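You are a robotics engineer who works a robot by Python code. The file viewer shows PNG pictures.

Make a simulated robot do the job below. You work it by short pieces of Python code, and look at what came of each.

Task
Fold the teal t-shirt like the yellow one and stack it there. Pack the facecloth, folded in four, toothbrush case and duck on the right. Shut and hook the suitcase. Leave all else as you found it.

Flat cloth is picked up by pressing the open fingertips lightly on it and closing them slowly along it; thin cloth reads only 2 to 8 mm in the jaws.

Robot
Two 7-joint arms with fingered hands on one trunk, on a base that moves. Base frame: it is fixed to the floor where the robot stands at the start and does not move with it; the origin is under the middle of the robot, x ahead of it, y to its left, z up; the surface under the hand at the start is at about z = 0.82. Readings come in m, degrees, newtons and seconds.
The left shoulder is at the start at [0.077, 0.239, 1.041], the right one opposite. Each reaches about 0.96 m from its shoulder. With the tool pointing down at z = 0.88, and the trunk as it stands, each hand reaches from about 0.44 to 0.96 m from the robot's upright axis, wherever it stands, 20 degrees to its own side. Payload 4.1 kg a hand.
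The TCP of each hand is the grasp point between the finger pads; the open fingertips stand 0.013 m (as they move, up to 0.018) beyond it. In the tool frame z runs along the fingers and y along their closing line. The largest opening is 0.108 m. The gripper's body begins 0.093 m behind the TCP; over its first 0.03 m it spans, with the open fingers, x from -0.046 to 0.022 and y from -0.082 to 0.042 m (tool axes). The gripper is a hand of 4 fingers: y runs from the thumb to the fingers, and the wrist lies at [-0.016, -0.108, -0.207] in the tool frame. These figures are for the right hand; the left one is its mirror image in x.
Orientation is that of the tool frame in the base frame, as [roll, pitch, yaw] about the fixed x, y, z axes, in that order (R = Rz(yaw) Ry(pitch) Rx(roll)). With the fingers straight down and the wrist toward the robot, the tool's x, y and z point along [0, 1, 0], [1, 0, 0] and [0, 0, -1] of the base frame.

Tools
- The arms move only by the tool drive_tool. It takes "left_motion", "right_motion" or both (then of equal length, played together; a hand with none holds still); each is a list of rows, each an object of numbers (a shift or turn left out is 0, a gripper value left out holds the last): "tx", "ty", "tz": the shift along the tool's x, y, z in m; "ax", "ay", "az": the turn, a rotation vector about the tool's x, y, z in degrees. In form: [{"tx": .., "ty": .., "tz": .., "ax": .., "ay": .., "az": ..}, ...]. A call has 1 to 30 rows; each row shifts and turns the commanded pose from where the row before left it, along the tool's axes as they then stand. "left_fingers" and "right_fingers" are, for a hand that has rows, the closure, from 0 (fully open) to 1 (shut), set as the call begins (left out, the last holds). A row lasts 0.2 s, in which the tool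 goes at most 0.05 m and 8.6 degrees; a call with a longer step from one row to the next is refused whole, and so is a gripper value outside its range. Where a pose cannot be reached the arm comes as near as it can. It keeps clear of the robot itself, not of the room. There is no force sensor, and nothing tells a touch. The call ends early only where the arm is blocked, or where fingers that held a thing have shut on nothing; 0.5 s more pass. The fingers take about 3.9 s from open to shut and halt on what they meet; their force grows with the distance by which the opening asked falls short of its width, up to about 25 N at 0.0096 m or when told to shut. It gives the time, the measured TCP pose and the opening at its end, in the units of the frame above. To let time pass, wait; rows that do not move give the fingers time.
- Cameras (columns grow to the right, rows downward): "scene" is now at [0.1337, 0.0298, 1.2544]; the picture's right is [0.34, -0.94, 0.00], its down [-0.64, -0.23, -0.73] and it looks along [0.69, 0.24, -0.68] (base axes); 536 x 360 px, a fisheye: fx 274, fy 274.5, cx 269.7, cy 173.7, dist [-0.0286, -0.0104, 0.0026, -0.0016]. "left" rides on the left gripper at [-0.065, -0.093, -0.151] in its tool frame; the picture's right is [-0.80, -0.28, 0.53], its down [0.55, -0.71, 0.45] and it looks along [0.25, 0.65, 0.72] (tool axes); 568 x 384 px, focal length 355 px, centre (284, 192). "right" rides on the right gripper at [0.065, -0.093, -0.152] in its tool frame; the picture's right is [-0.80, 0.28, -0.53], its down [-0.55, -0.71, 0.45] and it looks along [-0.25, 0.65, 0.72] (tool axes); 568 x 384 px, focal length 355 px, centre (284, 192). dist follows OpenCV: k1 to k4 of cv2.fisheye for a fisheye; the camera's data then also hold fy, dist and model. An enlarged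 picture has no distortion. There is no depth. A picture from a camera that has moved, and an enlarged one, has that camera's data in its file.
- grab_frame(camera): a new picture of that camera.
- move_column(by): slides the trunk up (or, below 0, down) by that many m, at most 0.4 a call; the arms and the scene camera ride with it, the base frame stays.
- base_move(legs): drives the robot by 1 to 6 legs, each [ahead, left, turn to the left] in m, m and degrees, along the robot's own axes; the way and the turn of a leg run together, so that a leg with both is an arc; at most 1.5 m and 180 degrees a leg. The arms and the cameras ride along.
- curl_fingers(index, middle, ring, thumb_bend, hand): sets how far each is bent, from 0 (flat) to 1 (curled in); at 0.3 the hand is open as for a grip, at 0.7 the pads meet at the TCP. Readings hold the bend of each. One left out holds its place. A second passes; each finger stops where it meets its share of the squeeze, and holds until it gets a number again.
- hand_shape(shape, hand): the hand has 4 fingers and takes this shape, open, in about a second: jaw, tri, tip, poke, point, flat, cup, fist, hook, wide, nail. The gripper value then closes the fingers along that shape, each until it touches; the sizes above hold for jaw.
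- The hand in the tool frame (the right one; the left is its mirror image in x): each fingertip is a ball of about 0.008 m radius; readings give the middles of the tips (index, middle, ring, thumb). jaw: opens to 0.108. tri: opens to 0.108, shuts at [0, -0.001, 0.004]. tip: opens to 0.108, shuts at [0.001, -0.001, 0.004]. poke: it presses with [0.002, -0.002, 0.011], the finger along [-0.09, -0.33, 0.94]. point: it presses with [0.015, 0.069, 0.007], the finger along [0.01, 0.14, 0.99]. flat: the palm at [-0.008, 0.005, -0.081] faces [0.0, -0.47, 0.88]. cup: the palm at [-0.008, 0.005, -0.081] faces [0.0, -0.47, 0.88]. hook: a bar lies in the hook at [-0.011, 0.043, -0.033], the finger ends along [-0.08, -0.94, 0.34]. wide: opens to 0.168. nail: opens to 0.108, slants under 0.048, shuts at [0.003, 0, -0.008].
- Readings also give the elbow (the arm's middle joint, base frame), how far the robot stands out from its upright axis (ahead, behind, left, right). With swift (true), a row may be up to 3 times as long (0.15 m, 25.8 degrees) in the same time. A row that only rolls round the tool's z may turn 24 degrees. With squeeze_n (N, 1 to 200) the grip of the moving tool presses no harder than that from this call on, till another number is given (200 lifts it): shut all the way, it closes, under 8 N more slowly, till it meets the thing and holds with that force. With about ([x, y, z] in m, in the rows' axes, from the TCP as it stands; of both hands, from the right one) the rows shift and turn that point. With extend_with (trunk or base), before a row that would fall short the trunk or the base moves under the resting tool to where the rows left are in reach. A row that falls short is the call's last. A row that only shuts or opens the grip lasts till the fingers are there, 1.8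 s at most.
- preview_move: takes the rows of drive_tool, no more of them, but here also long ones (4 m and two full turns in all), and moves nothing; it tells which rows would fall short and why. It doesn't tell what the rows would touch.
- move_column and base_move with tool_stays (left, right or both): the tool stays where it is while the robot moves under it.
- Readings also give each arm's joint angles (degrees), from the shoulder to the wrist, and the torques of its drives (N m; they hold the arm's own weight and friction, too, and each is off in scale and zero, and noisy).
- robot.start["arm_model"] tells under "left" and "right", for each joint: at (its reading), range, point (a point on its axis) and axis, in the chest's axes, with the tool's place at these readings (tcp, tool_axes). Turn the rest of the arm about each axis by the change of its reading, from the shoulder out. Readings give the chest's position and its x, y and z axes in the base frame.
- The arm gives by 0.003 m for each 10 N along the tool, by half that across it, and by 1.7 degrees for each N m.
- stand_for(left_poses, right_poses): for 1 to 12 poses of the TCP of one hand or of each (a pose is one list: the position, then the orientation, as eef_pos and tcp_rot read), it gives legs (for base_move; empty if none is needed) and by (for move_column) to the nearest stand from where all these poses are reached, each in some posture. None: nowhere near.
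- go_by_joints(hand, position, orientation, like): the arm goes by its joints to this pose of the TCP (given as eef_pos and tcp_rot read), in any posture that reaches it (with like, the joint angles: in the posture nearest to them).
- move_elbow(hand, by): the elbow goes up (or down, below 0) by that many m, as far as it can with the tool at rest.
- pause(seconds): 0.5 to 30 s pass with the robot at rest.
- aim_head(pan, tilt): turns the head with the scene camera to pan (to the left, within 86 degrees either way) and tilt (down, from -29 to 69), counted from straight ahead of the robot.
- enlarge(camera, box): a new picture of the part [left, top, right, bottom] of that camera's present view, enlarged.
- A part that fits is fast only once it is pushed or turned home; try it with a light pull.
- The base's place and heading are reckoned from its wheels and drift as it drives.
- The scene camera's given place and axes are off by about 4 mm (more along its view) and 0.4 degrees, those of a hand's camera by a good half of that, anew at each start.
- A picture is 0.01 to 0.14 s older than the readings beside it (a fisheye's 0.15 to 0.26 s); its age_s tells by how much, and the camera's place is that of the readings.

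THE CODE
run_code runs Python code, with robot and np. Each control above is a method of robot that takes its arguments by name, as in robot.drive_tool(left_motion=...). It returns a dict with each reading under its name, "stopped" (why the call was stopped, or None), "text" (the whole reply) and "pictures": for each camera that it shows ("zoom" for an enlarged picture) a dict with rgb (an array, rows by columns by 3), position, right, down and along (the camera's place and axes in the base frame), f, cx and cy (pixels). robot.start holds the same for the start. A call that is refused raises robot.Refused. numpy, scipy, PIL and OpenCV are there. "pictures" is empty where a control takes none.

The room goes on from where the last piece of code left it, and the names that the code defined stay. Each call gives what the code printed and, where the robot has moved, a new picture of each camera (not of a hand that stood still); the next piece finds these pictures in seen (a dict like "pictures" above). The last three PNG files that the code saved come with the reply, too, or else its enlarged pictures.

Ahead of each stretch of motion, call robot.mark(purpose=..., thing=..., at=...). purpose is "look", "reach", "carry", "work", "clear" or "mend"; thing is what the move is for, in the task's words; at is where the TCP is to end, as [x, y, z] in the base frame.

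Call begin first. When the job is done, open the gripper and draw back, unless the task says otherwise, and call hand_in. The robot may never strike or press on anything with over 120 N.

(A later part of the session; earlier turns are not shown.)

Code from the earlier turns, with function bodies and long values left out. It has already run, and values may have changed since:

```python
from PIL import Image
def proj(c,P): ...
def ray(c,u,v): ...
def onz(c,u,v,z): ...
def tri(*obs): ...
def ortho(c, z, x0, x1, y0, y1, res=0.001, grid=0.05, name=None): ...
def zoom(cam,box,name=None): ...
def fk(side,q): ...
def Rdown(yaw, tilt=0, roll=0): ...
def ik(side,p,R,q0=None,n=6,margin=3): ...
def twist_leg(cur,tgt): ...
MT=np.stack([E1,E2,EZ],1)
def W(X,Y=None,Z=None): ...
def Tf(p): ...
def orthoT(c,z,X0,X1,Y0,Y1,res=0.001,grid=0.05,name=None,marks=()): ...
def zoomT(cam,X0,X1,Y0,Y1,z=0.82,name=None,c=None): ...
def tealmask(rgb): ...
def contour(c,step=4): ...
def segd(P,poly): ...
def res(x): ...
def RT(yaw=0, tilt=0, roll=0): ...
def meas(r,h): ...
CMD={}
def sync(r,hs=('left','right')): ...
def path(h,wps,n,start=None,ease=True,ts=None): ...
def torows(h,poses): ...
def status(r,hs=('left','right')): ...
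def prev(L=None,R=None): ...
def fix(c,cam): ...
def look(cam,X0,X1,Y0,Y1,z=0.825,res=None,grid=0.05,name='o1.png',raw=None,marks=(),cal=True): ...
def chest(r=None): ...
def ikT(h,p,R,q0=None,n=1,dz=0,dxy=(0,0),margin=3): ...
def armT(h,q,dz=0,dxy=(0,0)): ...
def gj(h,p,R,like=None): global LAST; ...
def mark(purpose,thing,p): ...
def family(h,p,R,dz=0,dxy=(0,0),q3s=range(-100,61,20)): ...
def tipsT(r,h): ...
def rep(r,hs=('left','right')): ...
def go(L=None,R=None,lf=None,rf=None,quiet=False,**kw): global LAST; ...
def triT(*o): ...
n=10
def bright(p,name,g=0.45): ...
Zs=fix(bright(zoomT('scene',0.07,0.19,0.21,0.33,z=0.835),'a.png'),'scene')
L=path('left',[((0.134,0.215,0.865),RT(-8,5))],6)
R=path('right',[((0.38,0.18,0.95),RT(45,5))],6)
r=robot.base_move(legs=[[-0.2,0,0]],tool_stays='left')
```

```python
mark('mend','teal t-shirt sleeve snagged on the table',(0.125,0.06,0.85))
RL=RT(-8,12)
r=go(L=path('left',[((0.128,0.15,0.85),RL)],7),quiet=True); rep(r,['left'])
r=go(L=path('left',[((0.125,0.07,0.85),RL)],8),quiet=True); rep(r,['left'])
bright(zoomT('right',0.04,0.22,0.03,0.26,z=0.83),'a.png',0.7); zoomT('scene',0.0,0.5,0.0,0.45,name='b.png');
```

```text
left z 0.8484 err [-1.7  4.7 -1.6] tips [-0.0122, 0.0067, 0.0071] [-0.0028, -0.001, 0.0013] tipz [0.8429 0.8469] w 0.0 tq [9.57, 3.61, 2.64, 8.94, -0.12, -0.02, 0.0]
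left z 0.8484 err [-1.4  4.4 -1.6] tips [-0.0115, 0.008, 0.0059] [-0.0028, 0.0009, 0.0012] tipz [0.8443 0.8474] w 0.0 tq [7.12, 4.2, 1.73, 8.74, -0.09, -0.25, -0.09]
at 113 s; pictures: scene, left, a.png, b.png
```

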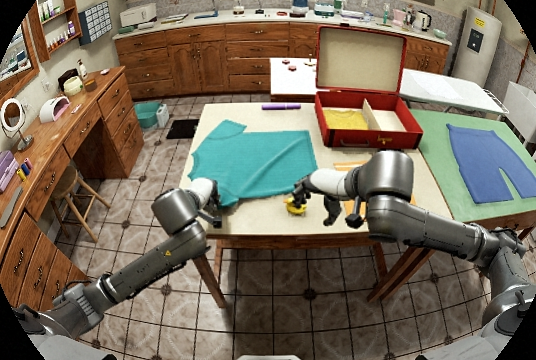

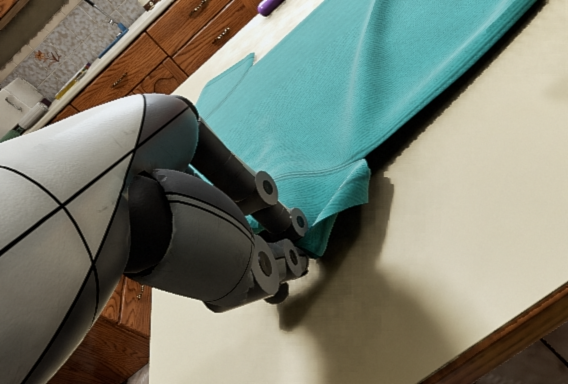

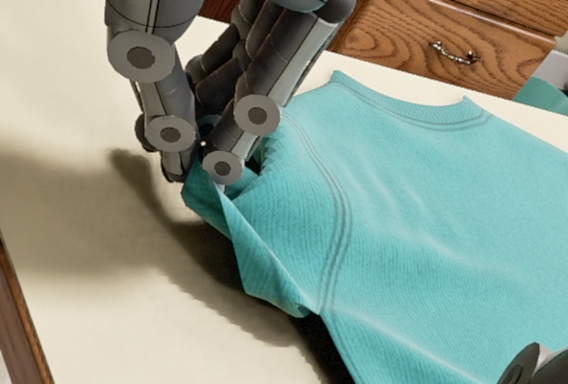

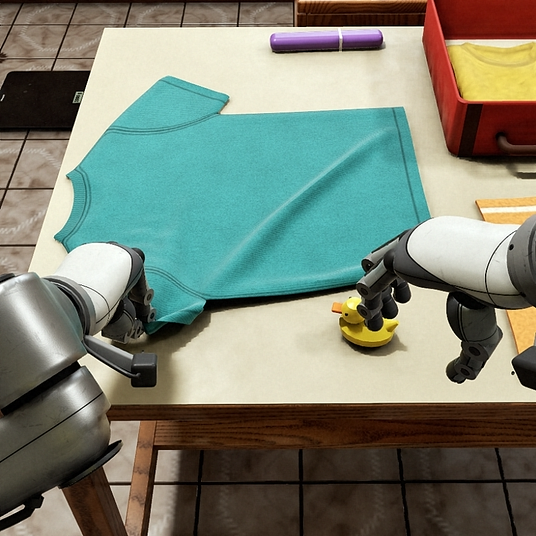

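```python
mark('mend','teal t-shirt sleeve snagged on the table',(0.15,-0.07,0.848))
r=go(L=path('left',[((0.138,0.0,0.849),RL)],8),quiet=True); rep(r,['left'])
if not r['stopped']:
    r=go(L=path('left',[((0.148,-0.045,0.847),RL)],6),quiet=True); rep(r,['left'])
bright(zoomT('right',0.06,0.24,-0.05,0.16,z=0.83),'a.png',0.7); zoomT('scene',0.0,0.5,0.0,0.45,name='b.png');
```

```text
left z 0.8477 err [-1.7  4.9 -1.3] tips [-0.0115, 0.008, 0.0059] [-0.0028, 0.0009, 0.0012] tipz [0.8436 0.8467] w 0.0 tq [4.12, 2.99, 0.09, 9.64, -0.02, 0.02, -0.08]
left z 0.8454 err [-1.3  4.7 -1.6] tips [-0.0128, 0.0094, 0.0061] [-0.0028, 0.0009, 0.0012] tipz [0.8414 0.8444] w 0.0 tq [2.66, 1.57, -1.19, 9.62, 0.23, 0.01, -0.09]
at 117 s; pictures: scene, left, a.png, b.png
```

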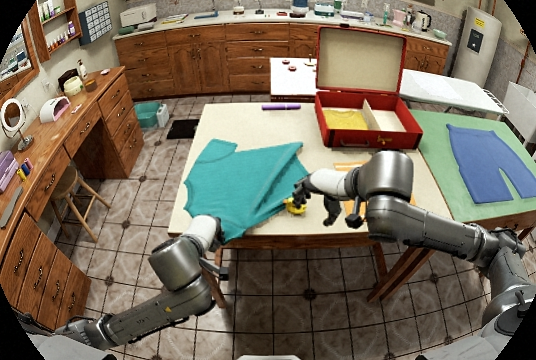

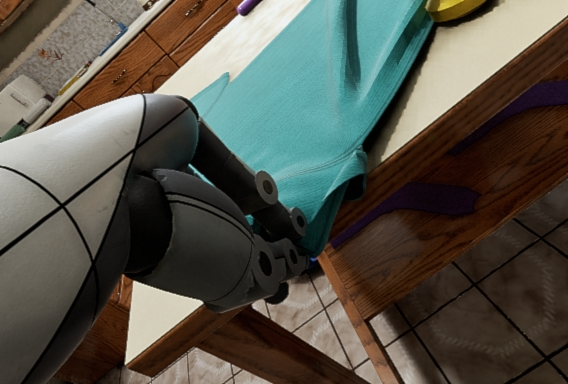

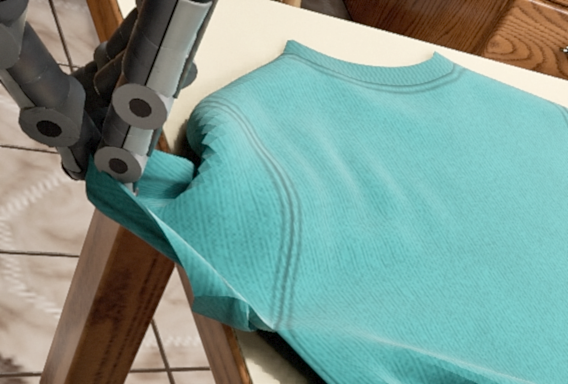

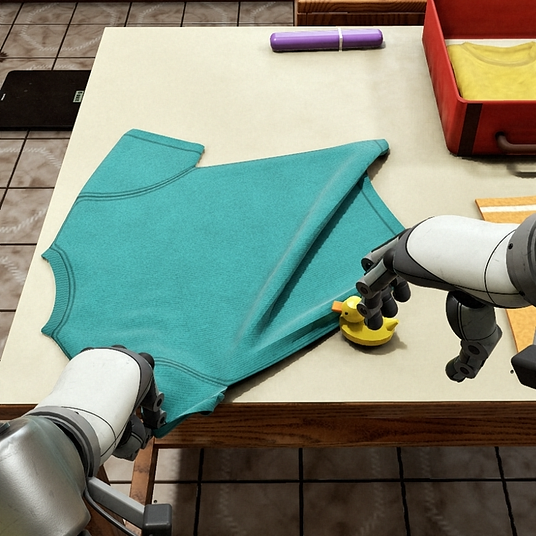

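```python
mark('mend','teal t-shirt sleeve snagged on the table',(0.152,-0.08,0.845))
for Y in (-0.065,-0.08,-0.095):
    r=go(L=path('left',[((0.152,Y,0.845),RL)],3),quiet=True); rep(r,['left'])
    if r['stopped'] or (meas(r,'left')[0]-CMD['left'][0])[1]<0.002: break
bright(zoomT('right',0.06,0.24,-0.08,0.13,z=0.83),'a.png',0.7); zoomT('scene',0.0,0.5,-0.03,0.45,name='b.png');
```

```text
left z 0.8445 err [-1.6  5.1 -0.5] tips [-0.0128, 0.0094, 0.0061] [-0.0031, 0.0022, 0.0011] tipz [0.8405 0.8439] w 0.0 tq [2.09, 1.53, -1.53, 8.87, 0.24, -0.11, -0.1]
left z 0.8466 err [ 0.8 -1.2  1.6] tips [-0.0129, 0.0104, 0.0062] [-0.0027, 0.0011, -0.0002] tipz [0.8428 0.847 ] w 0.0 tq [4.49, 5.46, 2.83, 6.26, -1.1, -0.19, -0.16]
at 120 s; pictures: scene, left, a.png, b.png
```

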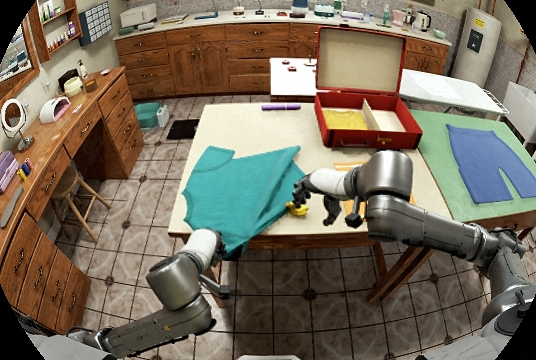

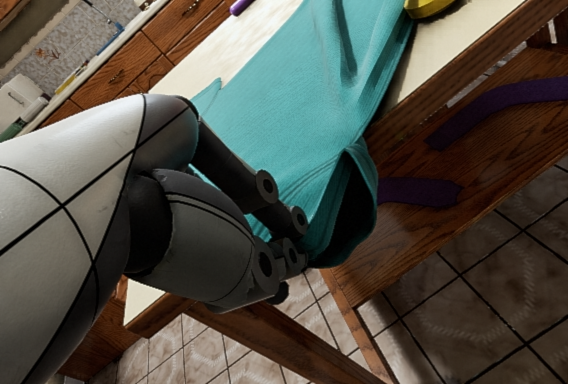

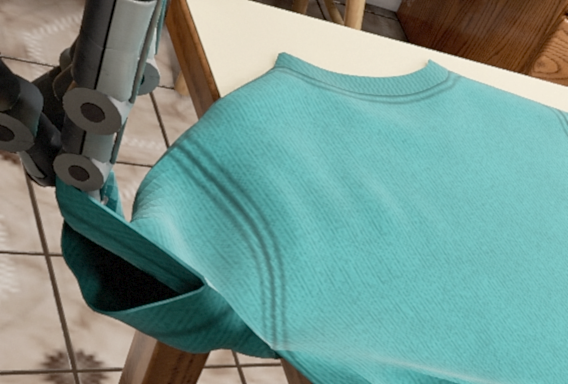

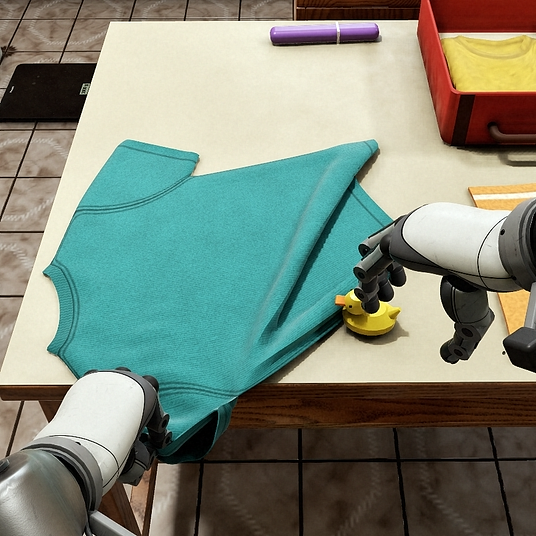

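```python
Zd=fix(zoomT('scene',0.30,0.48,0.05,0.22,z=0.84,name='a.png'),'scene')
Zr=zoom('right',[230,170,400,330],'b.png')
PS=look('scene',-0.03,0.55,-0.08,0.5,z=0.824,res=0.0007,grid=0.05,name='o1.png')
```

```text
at 121 s; pictures: a.png, b.png, o1.png
```

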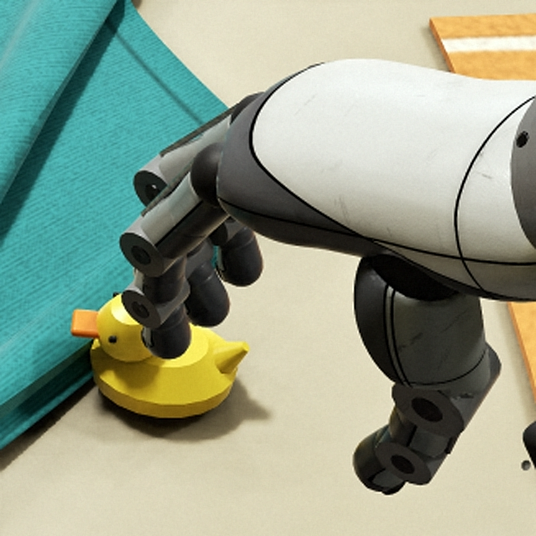

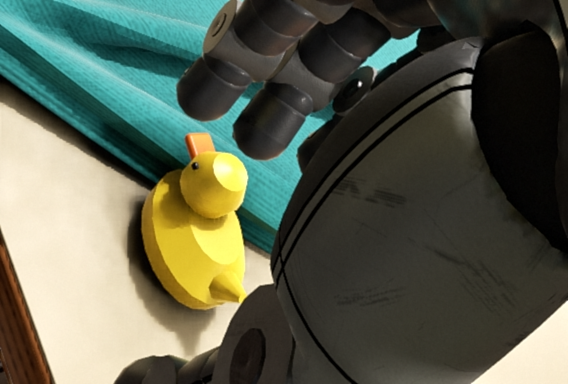

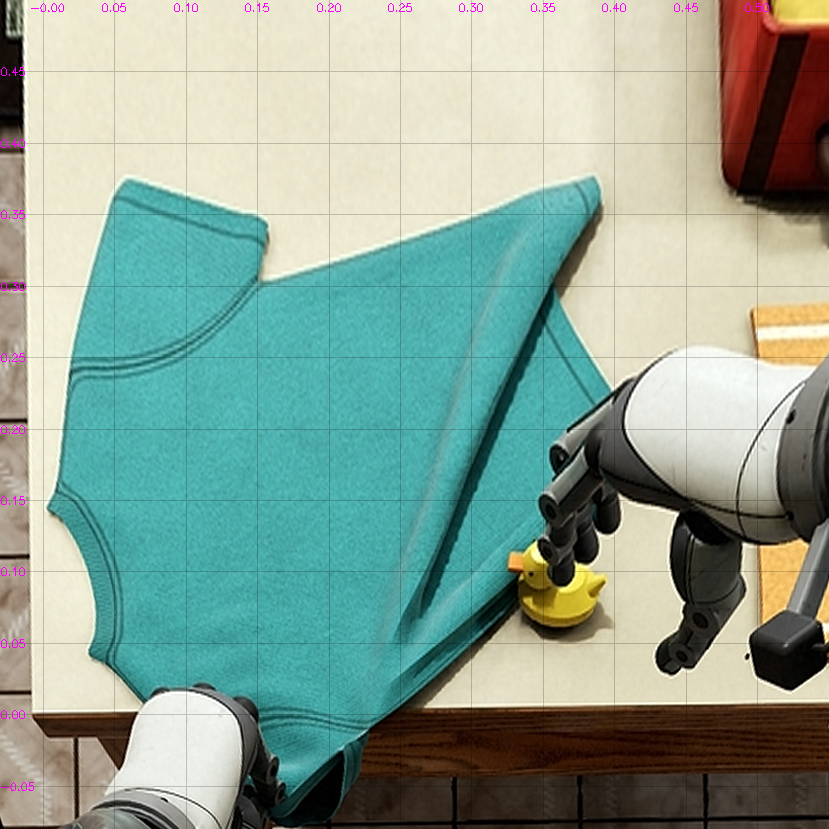

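```python
print('head',triT((Zd,127,328),(Zr,214,185)),'tail',triT((Zd,246,346),(Zr,246,298)),'beak',triT((Zd,74,323),(Zr,198,135)))
print('body',triT((Zd,164,368),(Zr,193,238)))
d=np.linalg.norm(W(triT((Zd,127,328),(Zr,214,185))[0])-Zr['position']); print('head dia',67/Zr['f']*d*0.98, 'body w',100/Zr['f']*(d+0.01))
orthoT(Zr,0.834,0.30,0.42,0.03,0.15,res=0.0002,grid=0.01,name='o1.png');
for yaw in (0,30): family('right',(0.83,0.24,0.85),RT(yaw-20),q3s=range(-80,1,40))
```

```text
head (array([0.3453, 0.0863, 0.8457]), [0.0005, 0.0005]) tail (array([0.3901, 0.0782, 0.8457]), [0.0004, 0.0004]) beak (array([0.3249, 0.0855, 0.8496]), [0.0005, 0.0005])
body (array([0.3601, 0.0787, 0.8305]), [0.0007, 0.0007])
head dia 0.0263282471015211 body w 0.041271557079677744
   [ 56.  63. -80.  66.  57. -36.  58.] elbow [ 0.8  -0.19  1.18]
   [ 41.  53. -40.  63.  44. -52.  40.] elbow [ 0.78 -0.21  1.09]
   [ 38.  33.   0.  58.  20. -64.  16.] elbow [ 0.7  -0.19  1.02]
   [ 60.  62. -80.  55. 104. -30. -11.] elbow [ 0.79 -0.17  1.19]
   [ 45.  55. -40.  54.  76. -47. -11.] elbow [ 0.78 -0.19  1.11]
   [ 42.  39.   0.  50.  47. -63. -24.] elbow [ 0.72 -0.17  1.05]
at 121 s; pictures: o1.png
```

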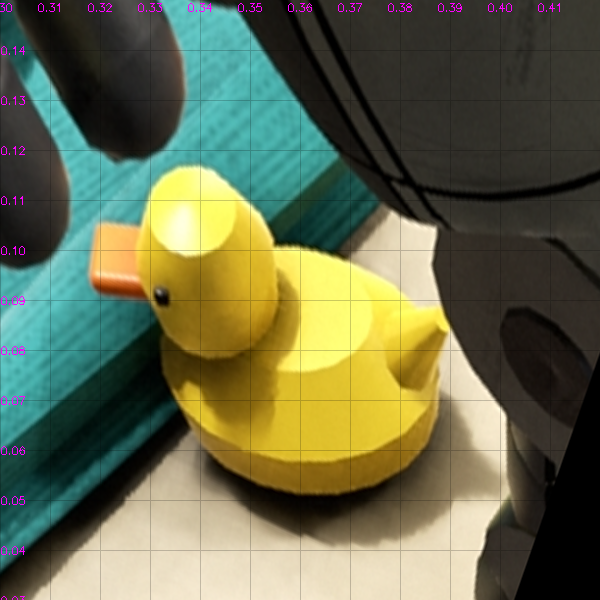

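```python
mark('mend','duck, in the way of the shirt',(0.346,0.084,0.853))
r=robot.hand_shape(shape='tri',hand='right'); LAST=r; print(r['right_fingertips'])
RR=RT(-5)
R=path('right',[((0.346,0.083,0.892),RR)],9)
r=go(R=R,rf=0.5); print(r['right_fingertips'])
Zr2=zoom('right',[150,150,370,370],'a.png')
Zd2=fix(zoomT('scene',0.30,0.48,0.05,0.22,z=0.84,name='b.png'),'scene')
```

```text
[[0.0099, 0.0608, 0.0036], [-0.0106, 0.0605, 0.0037], [-0.0269, -0.0074, -0.0537], [-0.0066, -0.0609, 0.0023]]
t 123.8 stopped None chest 1.241
  right T [0.3455 0.0833 0.8921] err [-0.5  0.3  0.1] rot [ 0.1  0.3 -0. ] w 0.054 elbow [ 0.63 -0.19  0.98] q [38.1, 25.6, -52.2, 113.5, 11.9, -98.3, 70.5]
[[0.01, 0.0332, 0.0049], [-0.0091, 0.0345, 0.0042], [-0.0274, -0.0069, -0.0588], [-0.003, -0.0356, 0.0032]]
at 124 s; pictures: scene, right, a.png, b.png
```

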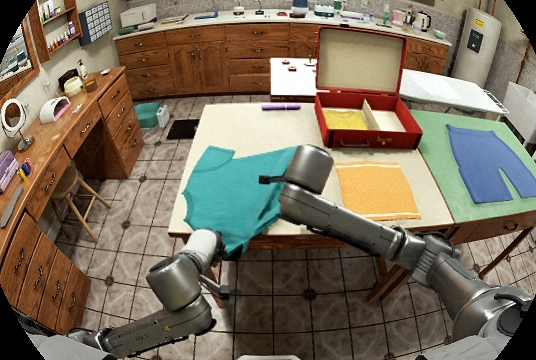

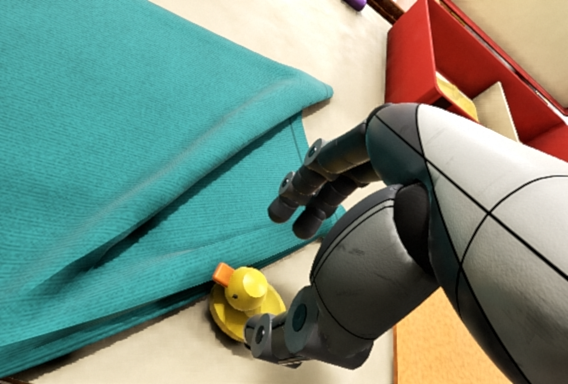

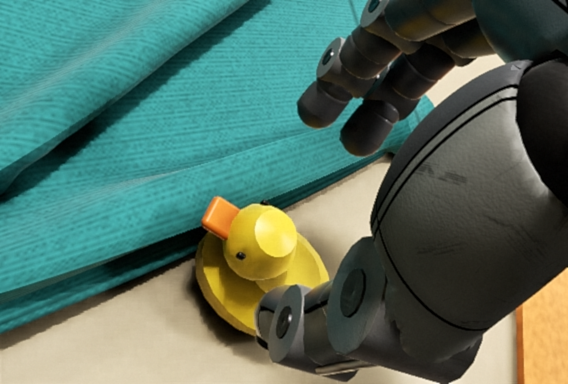

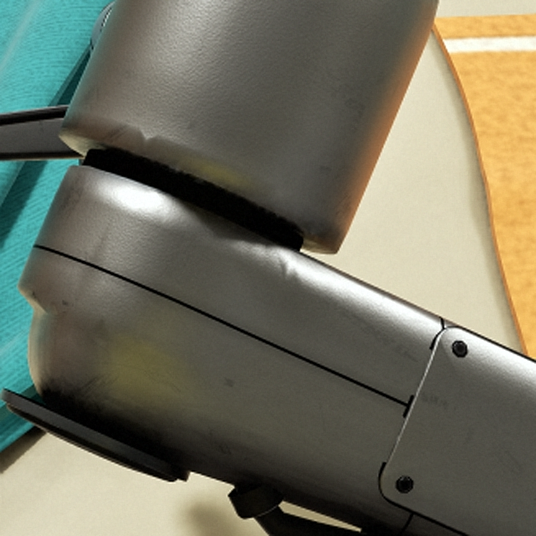

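```python
hd,e=triT((Zd,127,328),(Zr,214,185),(Zr2,261,242)); print(hd,e, triT((Zr,214,185),(Zr2,261,242)))
if np.linalg.norm(hd[:2]-[0.346,0.084])<0.008:
    g=np.array([hd[0],hd[1],hd[2]+0.003])
    r=go(R=path('right',[(g,RR)],5),rf=0.58,quiet=True); rep(r,['right'])
    r=go(R=[(g,RR)]*6,rf=1.0,squeeze_n=8,quiet=True); rep(r,['right'])
    r=go(R=path('right',[(g+[0.008,-0.008,0.04],RR)],5),quiet=True); rep(r,['right'])
    zoom('right',[150,150,370,370],'a.png')
```

```text
[0.3464 0.0811 0.8522] [0.0016, 0.0011, 0.0011] (array([0.3472, 0.081 , 0.8518]), [0.0007, 0.0007])
right z 0.8553 err [-0.5  0.4  0.1] tips [0.0087, 0.0306, 0.0039] [-0.0035, -0.031, 0.0027] tipz [0.8514 0.8526] w 0.0448 tq [16.76, 2.38, 8.28, 6.87, -1.56, 0.45, 0.02]
right z 0.8554 err [-0.4  0.1  0.2] tips [0.0092, 0.0156, 0.004] [-0.0012, -0.0198, 0.0029] tipz [0.8514 0.8525] w 0.0186 tq [16.71, 3.07, 8.63, 6.73, -1.51, 0.46, 0.02]
right z 0.8955 err [ 0.4 -0.   0.3] tips [0.0092, 0.0156, 0.004] [-0.0009, -0.0199, 0.0025] tipz [0.8915 0.893 ] w 0.0189 tq [16.42, 2.81, 7.99, 6.2, -1.47, 0.43, 0.21]
at 130 s; pictures: scene, right, a.png
```

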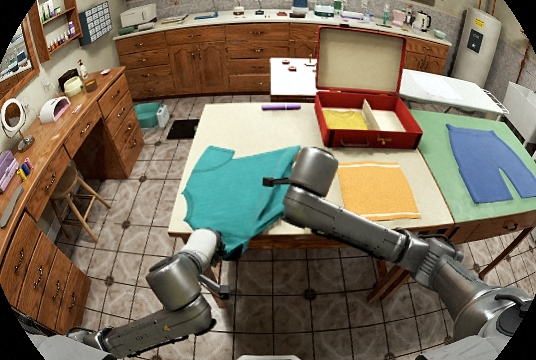

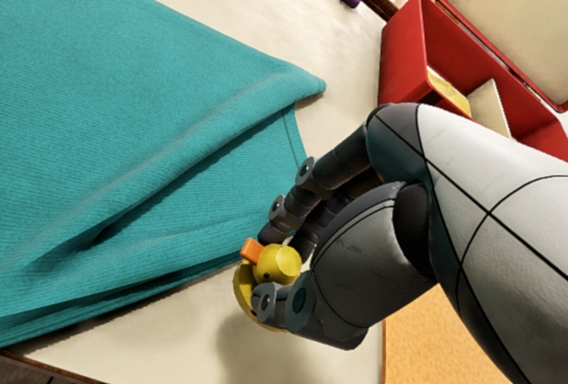

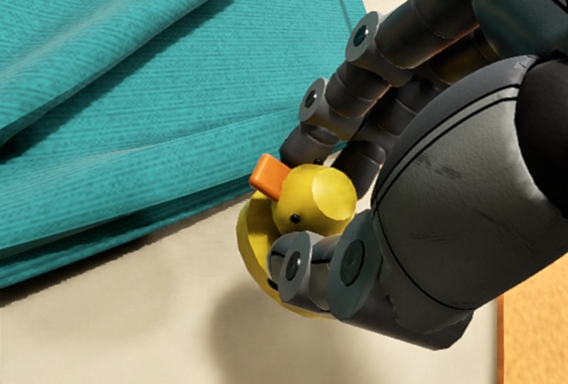

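```python
mark('mend','duck, set aside',(0.818,0.265,0.856))
R=path('right',[((0.58,0.16,0.915),RR),((0.81,0.26,0.885),RR),((0.818,0.265,0.8555),RR)],18)
p=prev(R=R)
if 'every row' in p['text']:
    r=go(R=R,quiet=True); rep(r,['right'])
    r=go(R=[R[-1]]*4,rf=0.58,squeeze_n=200,quiet=True); rep(r,['right'])
    mark('mend','teal t-shirt hem corner',(0.47,0.15,0.92))
    R=path('right',[((0.81,0.26,0.91),RR),((0.64,0.2,0.93),RT(25)),((0.47,0.17,0.92),RT(60))],15)
    r=go(R=R,rf=0.5)
    Zr=bright(zoomT('right',0.33,0.47,0.08,0.24,z=0.825),'a.png',0.8)
    Zs=fix(zoomT('scene',0.33,0.47,0.08,0.24,z=0.825,name='b.png'),'scene')
    orthoT(Zr,0.824,0.30,0.50,0.05,0.25,res=0.0003,grid=0.02,name='o1.png')
```

```text
every row is in reach
right fingertips at the last pose, as now bent (base frame): [[1.302, 0.12, 0.852], [1.319, 0.117, 0.852], [1.334, 0.095, 0.927], [1.306, 0.085, 0.853]]
right z 0.8559 err [-0.2 -0.8  0.4] tips [0.009, 0.0146, 0.0043] [-0.0019, -0.0199, 0.0035] tipz [0.8516 0.8524] w 0.0189 tq [21.58, 15.67, 8.75, 4.11, -1.05, 0.95, -0.01]
right z 0.8559 err [ 0.1 -0.4  0.4] tips [0.0107, 0.0298, 0.0037] [-0.0024, -0.0316, 0.0036] tipz [0.8523 0.8522] w 0.0456 tq [20.7, 16.11, 8.35, 4.48, -1.14, 0.96, 0.1]
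t 140.9 stopped None chest 1.24
  right T [0.47   0.1695 0.921 ] err [ 0.  -0.5  1. ] rot [-0.1 -0.1 -0. ] w 0.0532 elbow [ 0.74 -0.17  1.09] q [46.2, 47.1, -40.0, 96.5, 74.4, -65.4, -15.1]
at 141 s; pictures: scene, right, a.png, b.png, o1.png
```

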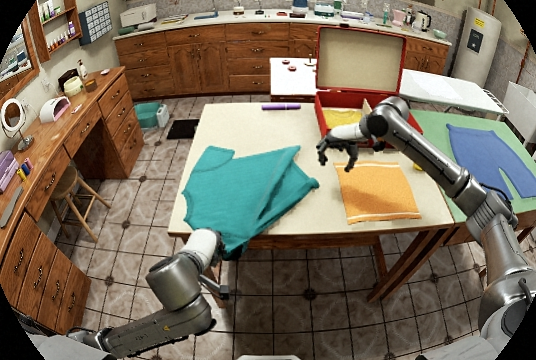

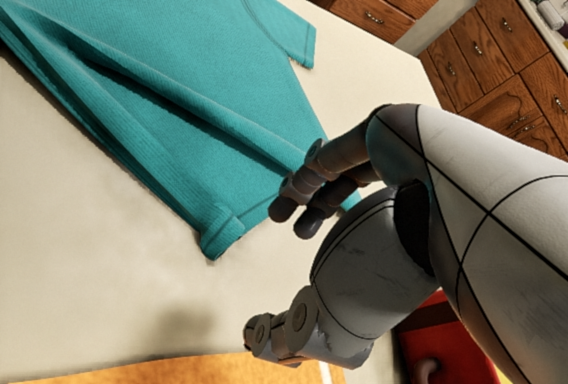

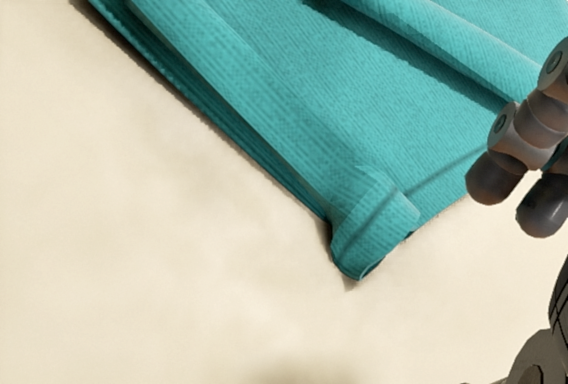

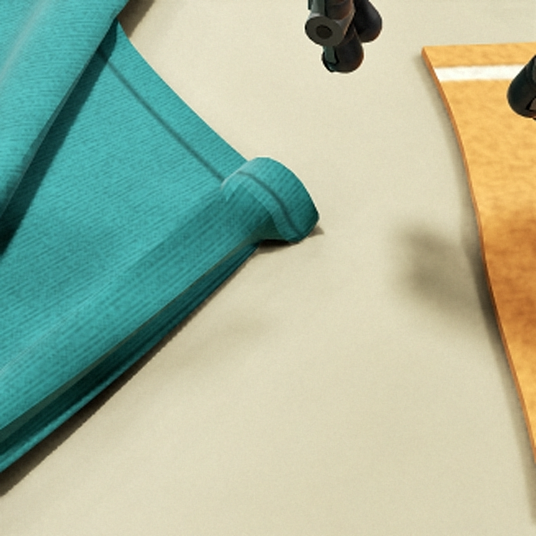

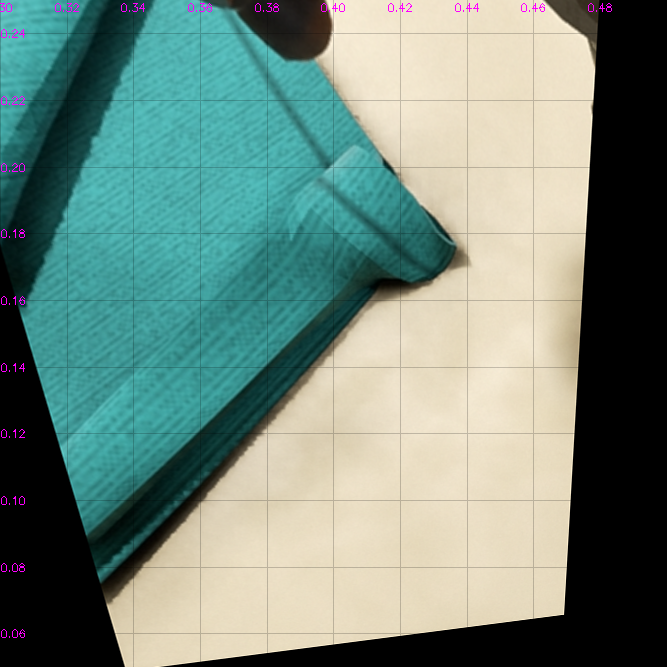

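```python
mark('mend','teal t-shirt hem corner snagged on the table',(0.378,0.135,0.88))
L=path('left',[((0.162,-0.071,0.925),RT(-12,3))],8); RR=RT(44,3); R=path('right',[((0.380,0.133,0.885),RR)],8)
p=prev(L,R)
if 'every row' in p['text']:
    r=go(L,R,rf=0.5); rep(r)
    Zr=bright(zoomT('right',0.30,0.45,0.05,0.20,z=0.835),'a.png',0.8)
    Zs=fix(zoomT('scene',0.25,0.47,0.0,0.24,z=0.835,name='b.png'),'scene')
    Zl=bright(zoomT('left',0.30,0.45,0.05,0.20,z=0.835),'c.png',0.8)
```

```text
every row is in reach
left fingertips at the last pose, as now bent (base frame): [[0.64, -0.168, 0.919], [0.611, -0.179, 0.925], [0.598, -0.165, 0.925], [0.628, -0.172, 0.925]]
right fingertips at the last pose, as now bent (base frame): [[0.83, 0.033, 0.883], [0.846, 0.045, 0.883], [0.888, 0.02, 0.945], [0.884, -0.014, 0.881]]
t 143.7 stopped None chest 1.24
  left T [ 0.163  -0.0707  0.9242] err [ 1.   0.3 -0.8] rot [-0.4 -0.1 -0.1] w 0.0 elbow [-0.12 -0.31  0.92] q [18.3, 28.4, -47.9, 144.0, 3.4, -103.8, 49.9]
  right T [0.38   0.1332 0.8849] err [ 0.   0.2 -0.1] rot [ 0.1 -0.   0.1] w 0.0532 elbow [ 0.7  -0.19  1.02] q [38.7, 38.0, -44.1, 107.1, 44.8, -64.3, 16.3]
left z 0.9242 err [ 1.   0.3 -0.8] tips [-0.0137, 0.0091, 0.0056] [-0.0035, 0.0031, 0.0002] tipz [0.9192 0.9242] w 0.0 tq [7.05, 4.02, 3.0, 5.76, -0.97, -0.2, -0.17]
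right z 0.8849 err [ 0.   0.2 -0.1] tips [0.0106, 0.0353, 0.0037] [-0.0034, -0.0345, 0.0033] tipz [0.883  0.8799] w 0.0532 tq [17.35, 6.5, 10.21, 5.47, -1.13, 0.87, 0.11]
at 144 s; pictures: scene, right, left, a.png, b.png, c.png
```

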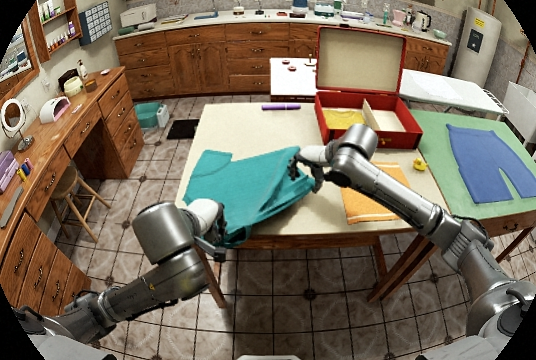

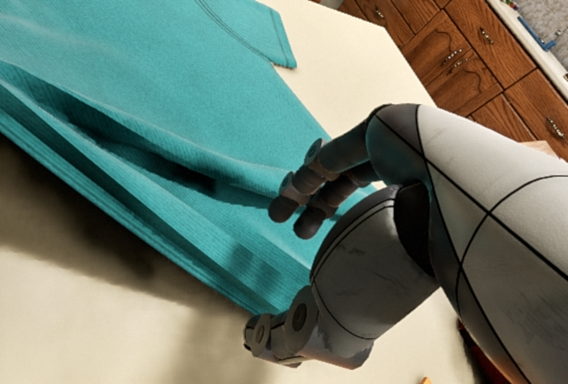

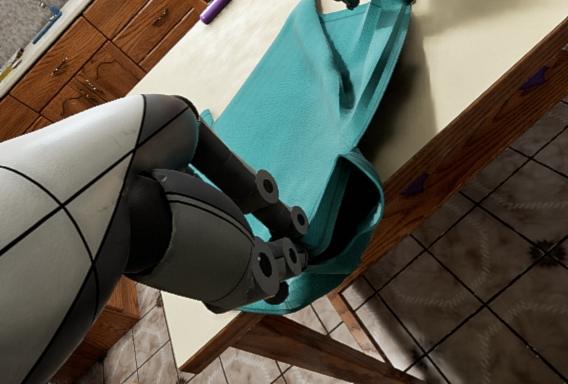

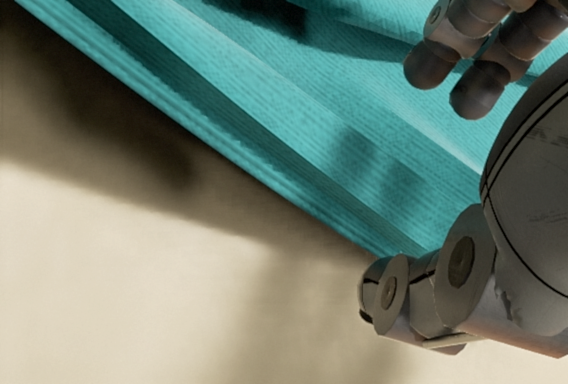

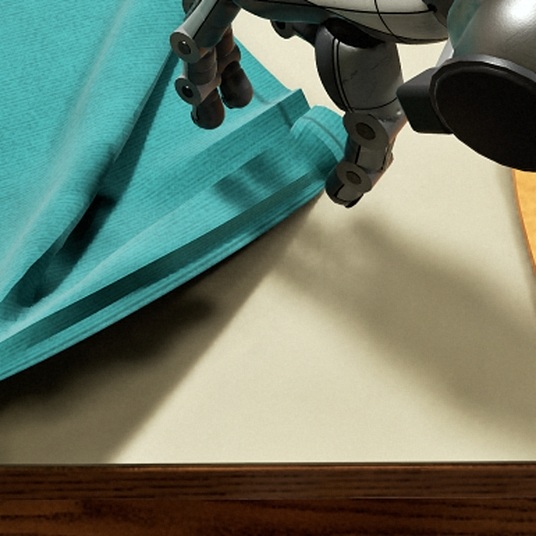

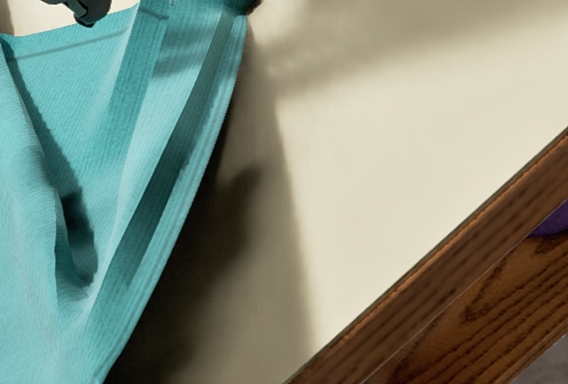

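```python
mark('mend','teal t-shirt hem corner snagged on the table',(0.357,0.136,0.837))
g=np.array([0.369,0.124,0.837]); d=np.array([-0.69,0.72,0])
r=go(R=path('right',[(g,RR)],5),quiet=True); rep(r,['right'])
R=path('right',[(g+0.017*d+[0,0,0.001],RR)],9,ease=False); R+=[R[-1]]*2
r=go(R=R,rf=1.0,squeeze_n=200,quiet=True); rep(r)
bright(zoom('right',[170,150,400,370]),'a.png',0.8); zoomT('scene',0.25,0.47,0.0,0.24,z=0.835,name='b.png');
```

```text
right z 0.837 err [-0.3  0.7  0. ] tips [0.0106, 0.0353, 0.0037] [-0.0034, -0.0345, 0.0033] tipz [0.8351 0.832 ] w 0.0532 tq [17.2, 7.03, 9.65, 6.94, -1.22, 0.89, 0.26]
left z 0.9241 err [ 0.9  0.3 -0.9] tips [-0.0126, 0.0095, 0.0057] [-0.0035, 0.0031, 0.0002] tipz [0.919  0.9241] w 0.0 tq [7.03, 3.95, 3.08, 5.61, -0.98, -0.17, -0.13]
right z 0.838 err [-0.2  0.3  0. ] tips [0.0103, 0.0031, 0.0049] [-0.0001, -0.0152, 0.0053] tipz [0.8333 0.8319] w 0.0 tq [19.1, 4.81, 9.63, 6.61, -1.2, 1.14, 0.09]
at 148 s; pictures: scene, right, a.png, b.png
```

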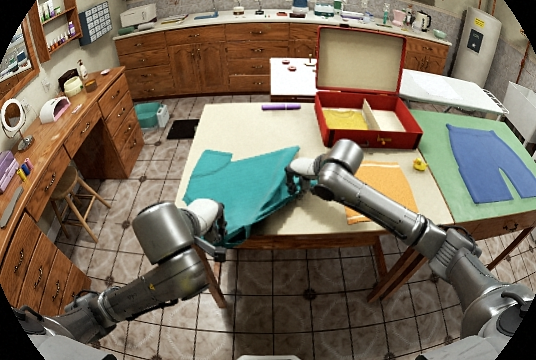

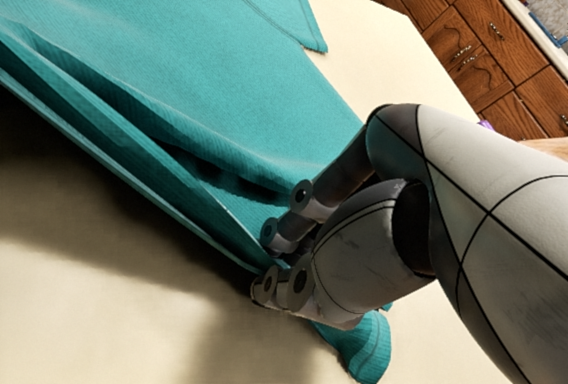

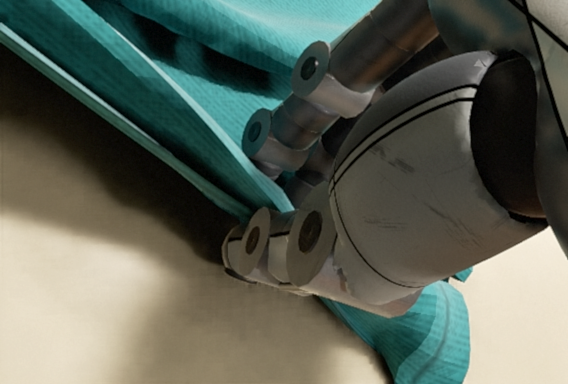

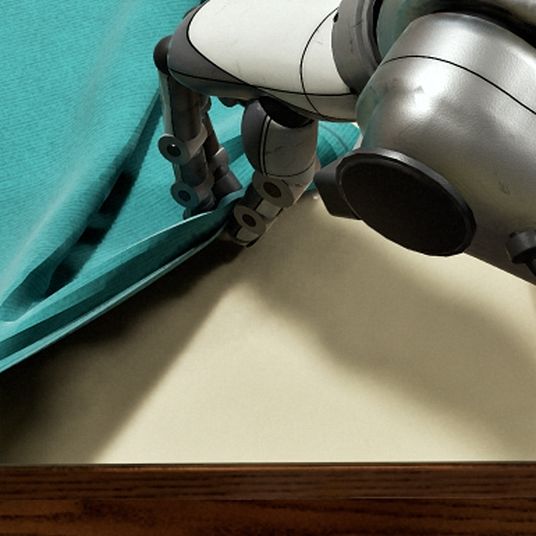

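```python
mark('mend','teal t-shirt hem corner snagged on the table',(0.378,-0.07,0.848))
L=path('left',[((0.15,-0.078,0.865),RT(-8,10))],8); R=path('right',[((0.372,0.112,0.846),RT(35,6)),((0.378,0.06,0.848),RT(20,12))],8)
r=go(L,R,quiet=True); rep(r)
if not r['stopped']:
    L=path('left',[((0.14,-0.082,0.86),RT(-8,10))],8); R=path('right',[((0.378,-0.03,0.848),RT(12,12))],8)
    r=go(L,R,quiet=True); rep(r)
zoomT('scene',0.0,0.5,-0.08,0.42,name='b.png'); bright(zoomT('left',0.28,0.46,-0.08,0.12,z=0.83),'a.png',0.8);
```

```text
left z 0.8643 err [ 1.2  1.9 -0.7] tips [-0.0131, 0.0085, 0.0053] [-0.0035, 0.0031, 0.0002] tipz [0.8605 0.8646] w 0.0 tq [5.17, 4.57, 2.91, 5.84, -1.11, 0.14, -0.07]
right z 0.8461 err [ 5.9 11.2 -1.9] tips [0.0122, 0.0087, 0.0062] [0.0022, -0.003, 0.0034] tipz [0.8419 0.8421] w 0.0 tq [5.47, -4.88, -3.17, 16.81, 3.01, 1.24, 0.83]
left z 0.859 err [ 0.8  2.7 -1. ] tips [-0.0131, 0.0085, 0.0053] [-0.0035, 0.0031, 0.0002] tipz [0.8552 0.8593] w 0.0 tq [4.26, 5.62, 3.01, 6.51, -1.4, -0.26, -0.14]
right z 0.8465 err [ 3.8 13.7 -1.5] tips [0.016, 0.013, 0.0074] [0.0048, 0.0062, 0.0006] tipz [0.8421 0.8473] w 0.0 tq [-4.47, -2.57, -5.6, 14.1, 3.4, -1.08, 0.3]
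at 153 s; pictures: scene, right, left, b.png, a.png
```

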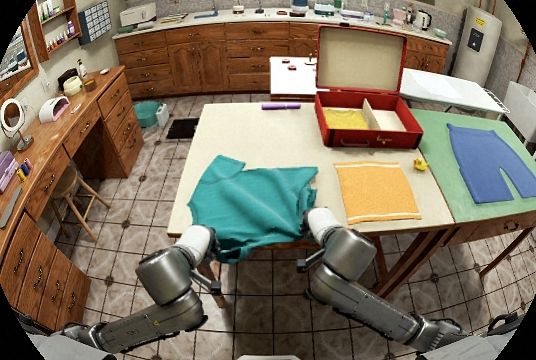

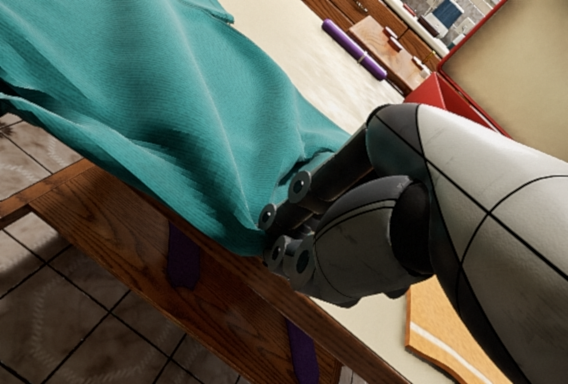

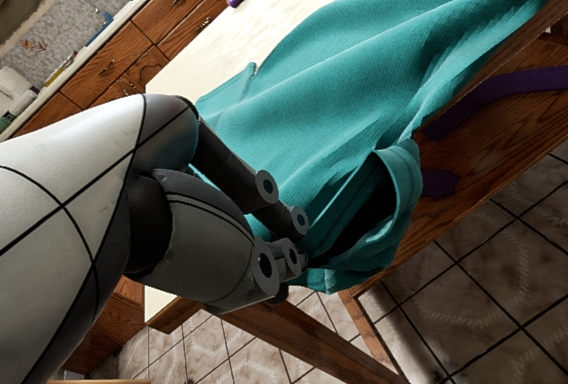

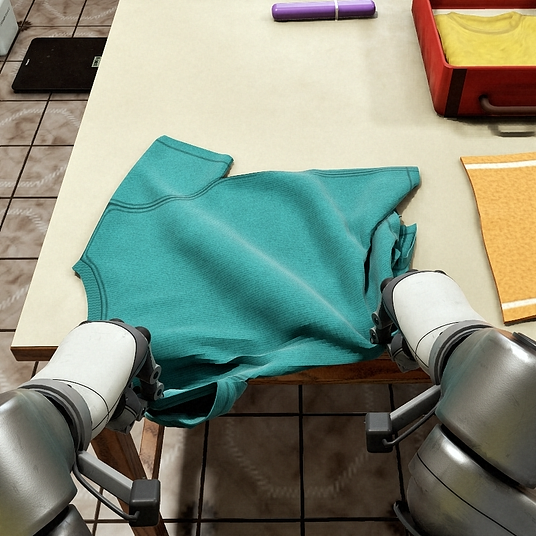

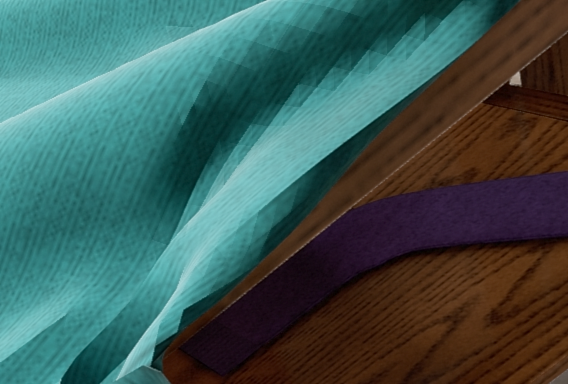

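```python
PS=look('scene',0.25,0.52,-0.05,0.25,z=0.826,res=0.0004,grid=0.02,name='o1.png')
bright(zoom('right',[200,100,420,340]),'a.png',0.6);
def Fest(r,h,tau0):
    q=np.array(r[h+'_joint angles']); p,_,_=fk(h,q); J=np.stack([(fk(h,q+0.01*np.eye(7)[i])[0]-p)/np.radians(0.01) for i in range(7)],1)
    cp,cR=chest(r); return MT.T@cR@np.linalg.lstsq(J.T,-(np.array(r[h+'_joint torques'])-tau0),rcond=None)[0]
```

```text
at 153 s; pictures: o1.png, a.png
```

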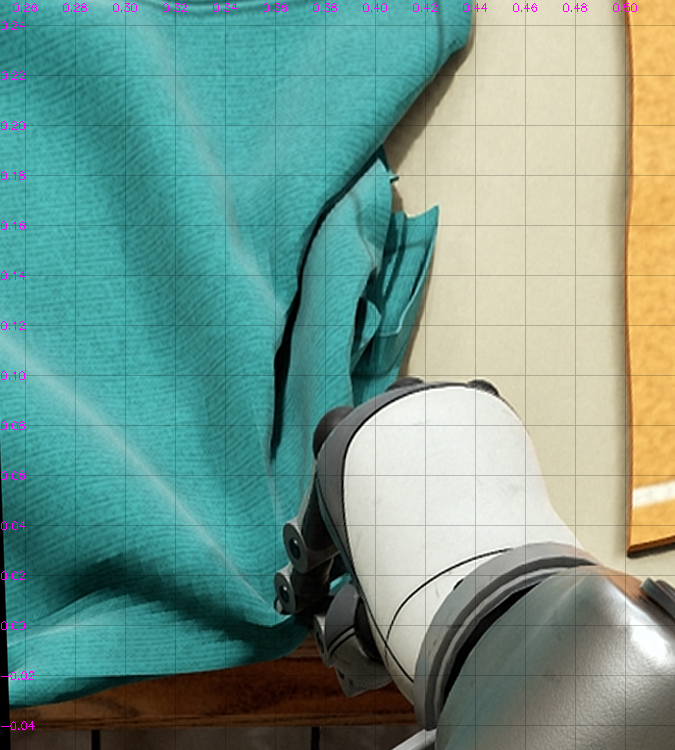

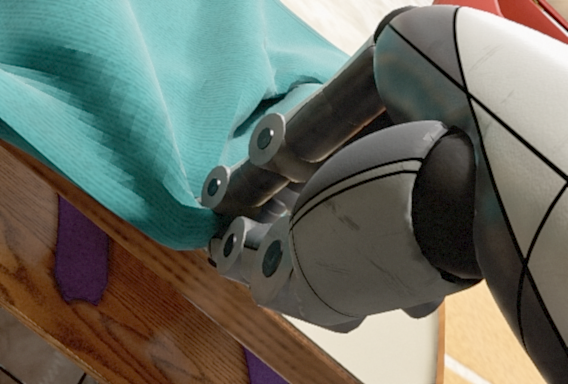

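```python
mark('mend','teal t-shirt hem corner snagged on the table',(0.385,-0.06,0.845))
r=go(R=path('right',[((0.385,-0.06,0.845),RT(8,12))],6),quiet=True); rep(r)
PS=look('scene',0.25,0.52,-0.05,0.25,z=0.826,res=0.0004,grid=0.02,name='o1.png')
```

```text
left z 0.8589 err [ 0.7  2.5 -1.1] tips [-0.0131, 0.0085, 0.0053] [-0.0035, 0.0031, 0.0002] tipz [0.8551 0.8592] w 0.0 tq [4.68, 5.9, 3.28, 6.18, -1.4, -0.16, -0.12]
right z 0.8439 err [ 3.4 14.9 -1.1] tips [0.0157, 0.0146, 0.0069] [0.0039, 0.0058, -0.0009] tipz [0.8403 0.846 ] w 0.0 tq [-8.97, -1.56, -8.96, 14.81, 4.16, -2.27, 0.18]
at 155 s; pictures: scene, right, o1.png
```

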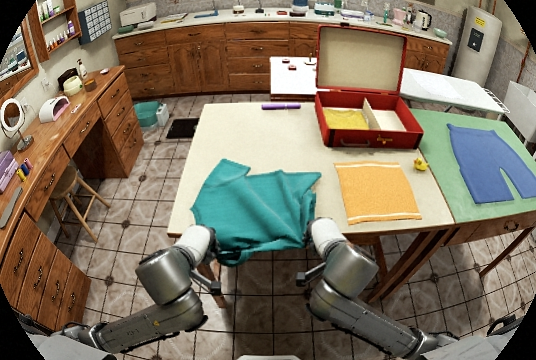

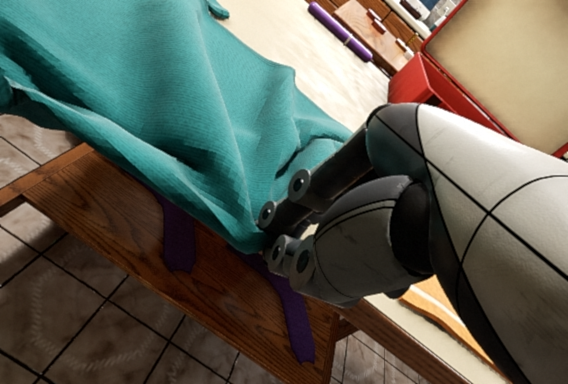

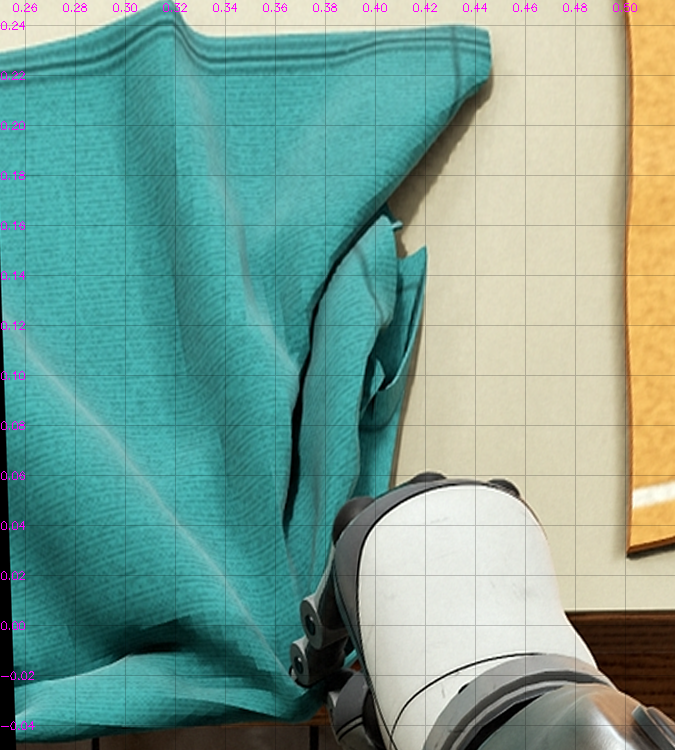

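```python
mark('mend','teal t-shirt hem corner snagged on the table',(0.415,0.125,0.98))
L=path('left',[((0.15,-0.04,0.88),RT(-10,6)),((0.17,0.03,0.925),RT(-15,0))],9); R=path('right',[((0.395,0.03,0.875),RT(12,8)),((0.413,0.12,0.925),RT(15,0))],9)
r=go(L,R,quiet=True); rep(r)
for z in (0.95,0.97,0.99,1.005):
    if r['stopped']: break
    r=go(path('left',[((0.17,0.035,z-0.005),RT(-15,0))],3),path('right',[((0.415,0.125,z),RT(15,0))],3),quiet=True); rep(r,['right'])
    e=(meas(r,'right')[0]-CMD['right'][0])[2]
    if e<-0.015 or e>-0.0015: break
zoomT('scene',0.0,0.5,-0.05,0.42,z=0.86,name='b.png'); bright(zoomT('left',0.30,0.50,0.05,0.25,z=0.85),'a.png',0.7);
```

```text
left z 0.9249 err [-0.   0.8 -0.1] tips [-0.0131, 0.0085, 0.0053] [-0.0035, 0.0031, 0.0002] tipz [0.9197 0.9247] w 0.0 tq [9.98, 5.46, 4.78, 4.66, -1.17, -0.05, -0.09]
right z 0.923 err [-1.7 -0.2 -2. ] tips [0.0137, 0.0103, 0.0073] [0.0032, 0.0018, 0.0002] tipz [0.9158 0.9228] w 0.0 tq [19.78, 7.28, 10.68, 7.44, -2.54, 0.64, -0.07]
right z 0.9428 err [-1.9 -1.8 -7.2] tips [0.0137, 0.0103, 0.0073] [0.0033, 0.0018, 0.0014] tipz [0.9355 0.9414] w 0.0 tq [25.28, 7.43, 13.23, 9.52, -3.93, 1.84, 0.01]
right z 0.9609 err [-0.1 -1.1 -9.1] tips [0.0142, 0.0097, 0.006] [0.0019, 0.0008, 0.0014] tipz [0.9548 0.9595] w 0.0 tq [27.49, 7.54, 14.27, 9.65, -3.84, 2.44, 0.25]
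right z 0.9898 err [-0.8  0.3 -0.2] tips [0.0112, 0.0081, 0.0062] [0.0029, 0.001, 0.0007] tipz [0.9836 0.9891] w 0.0 tq [17.73, 5.14, 8.57, 6.53, -1.2, 0.77, 0.11]
at 161 s; pictures: scene, right, left, b.png, a.png
```

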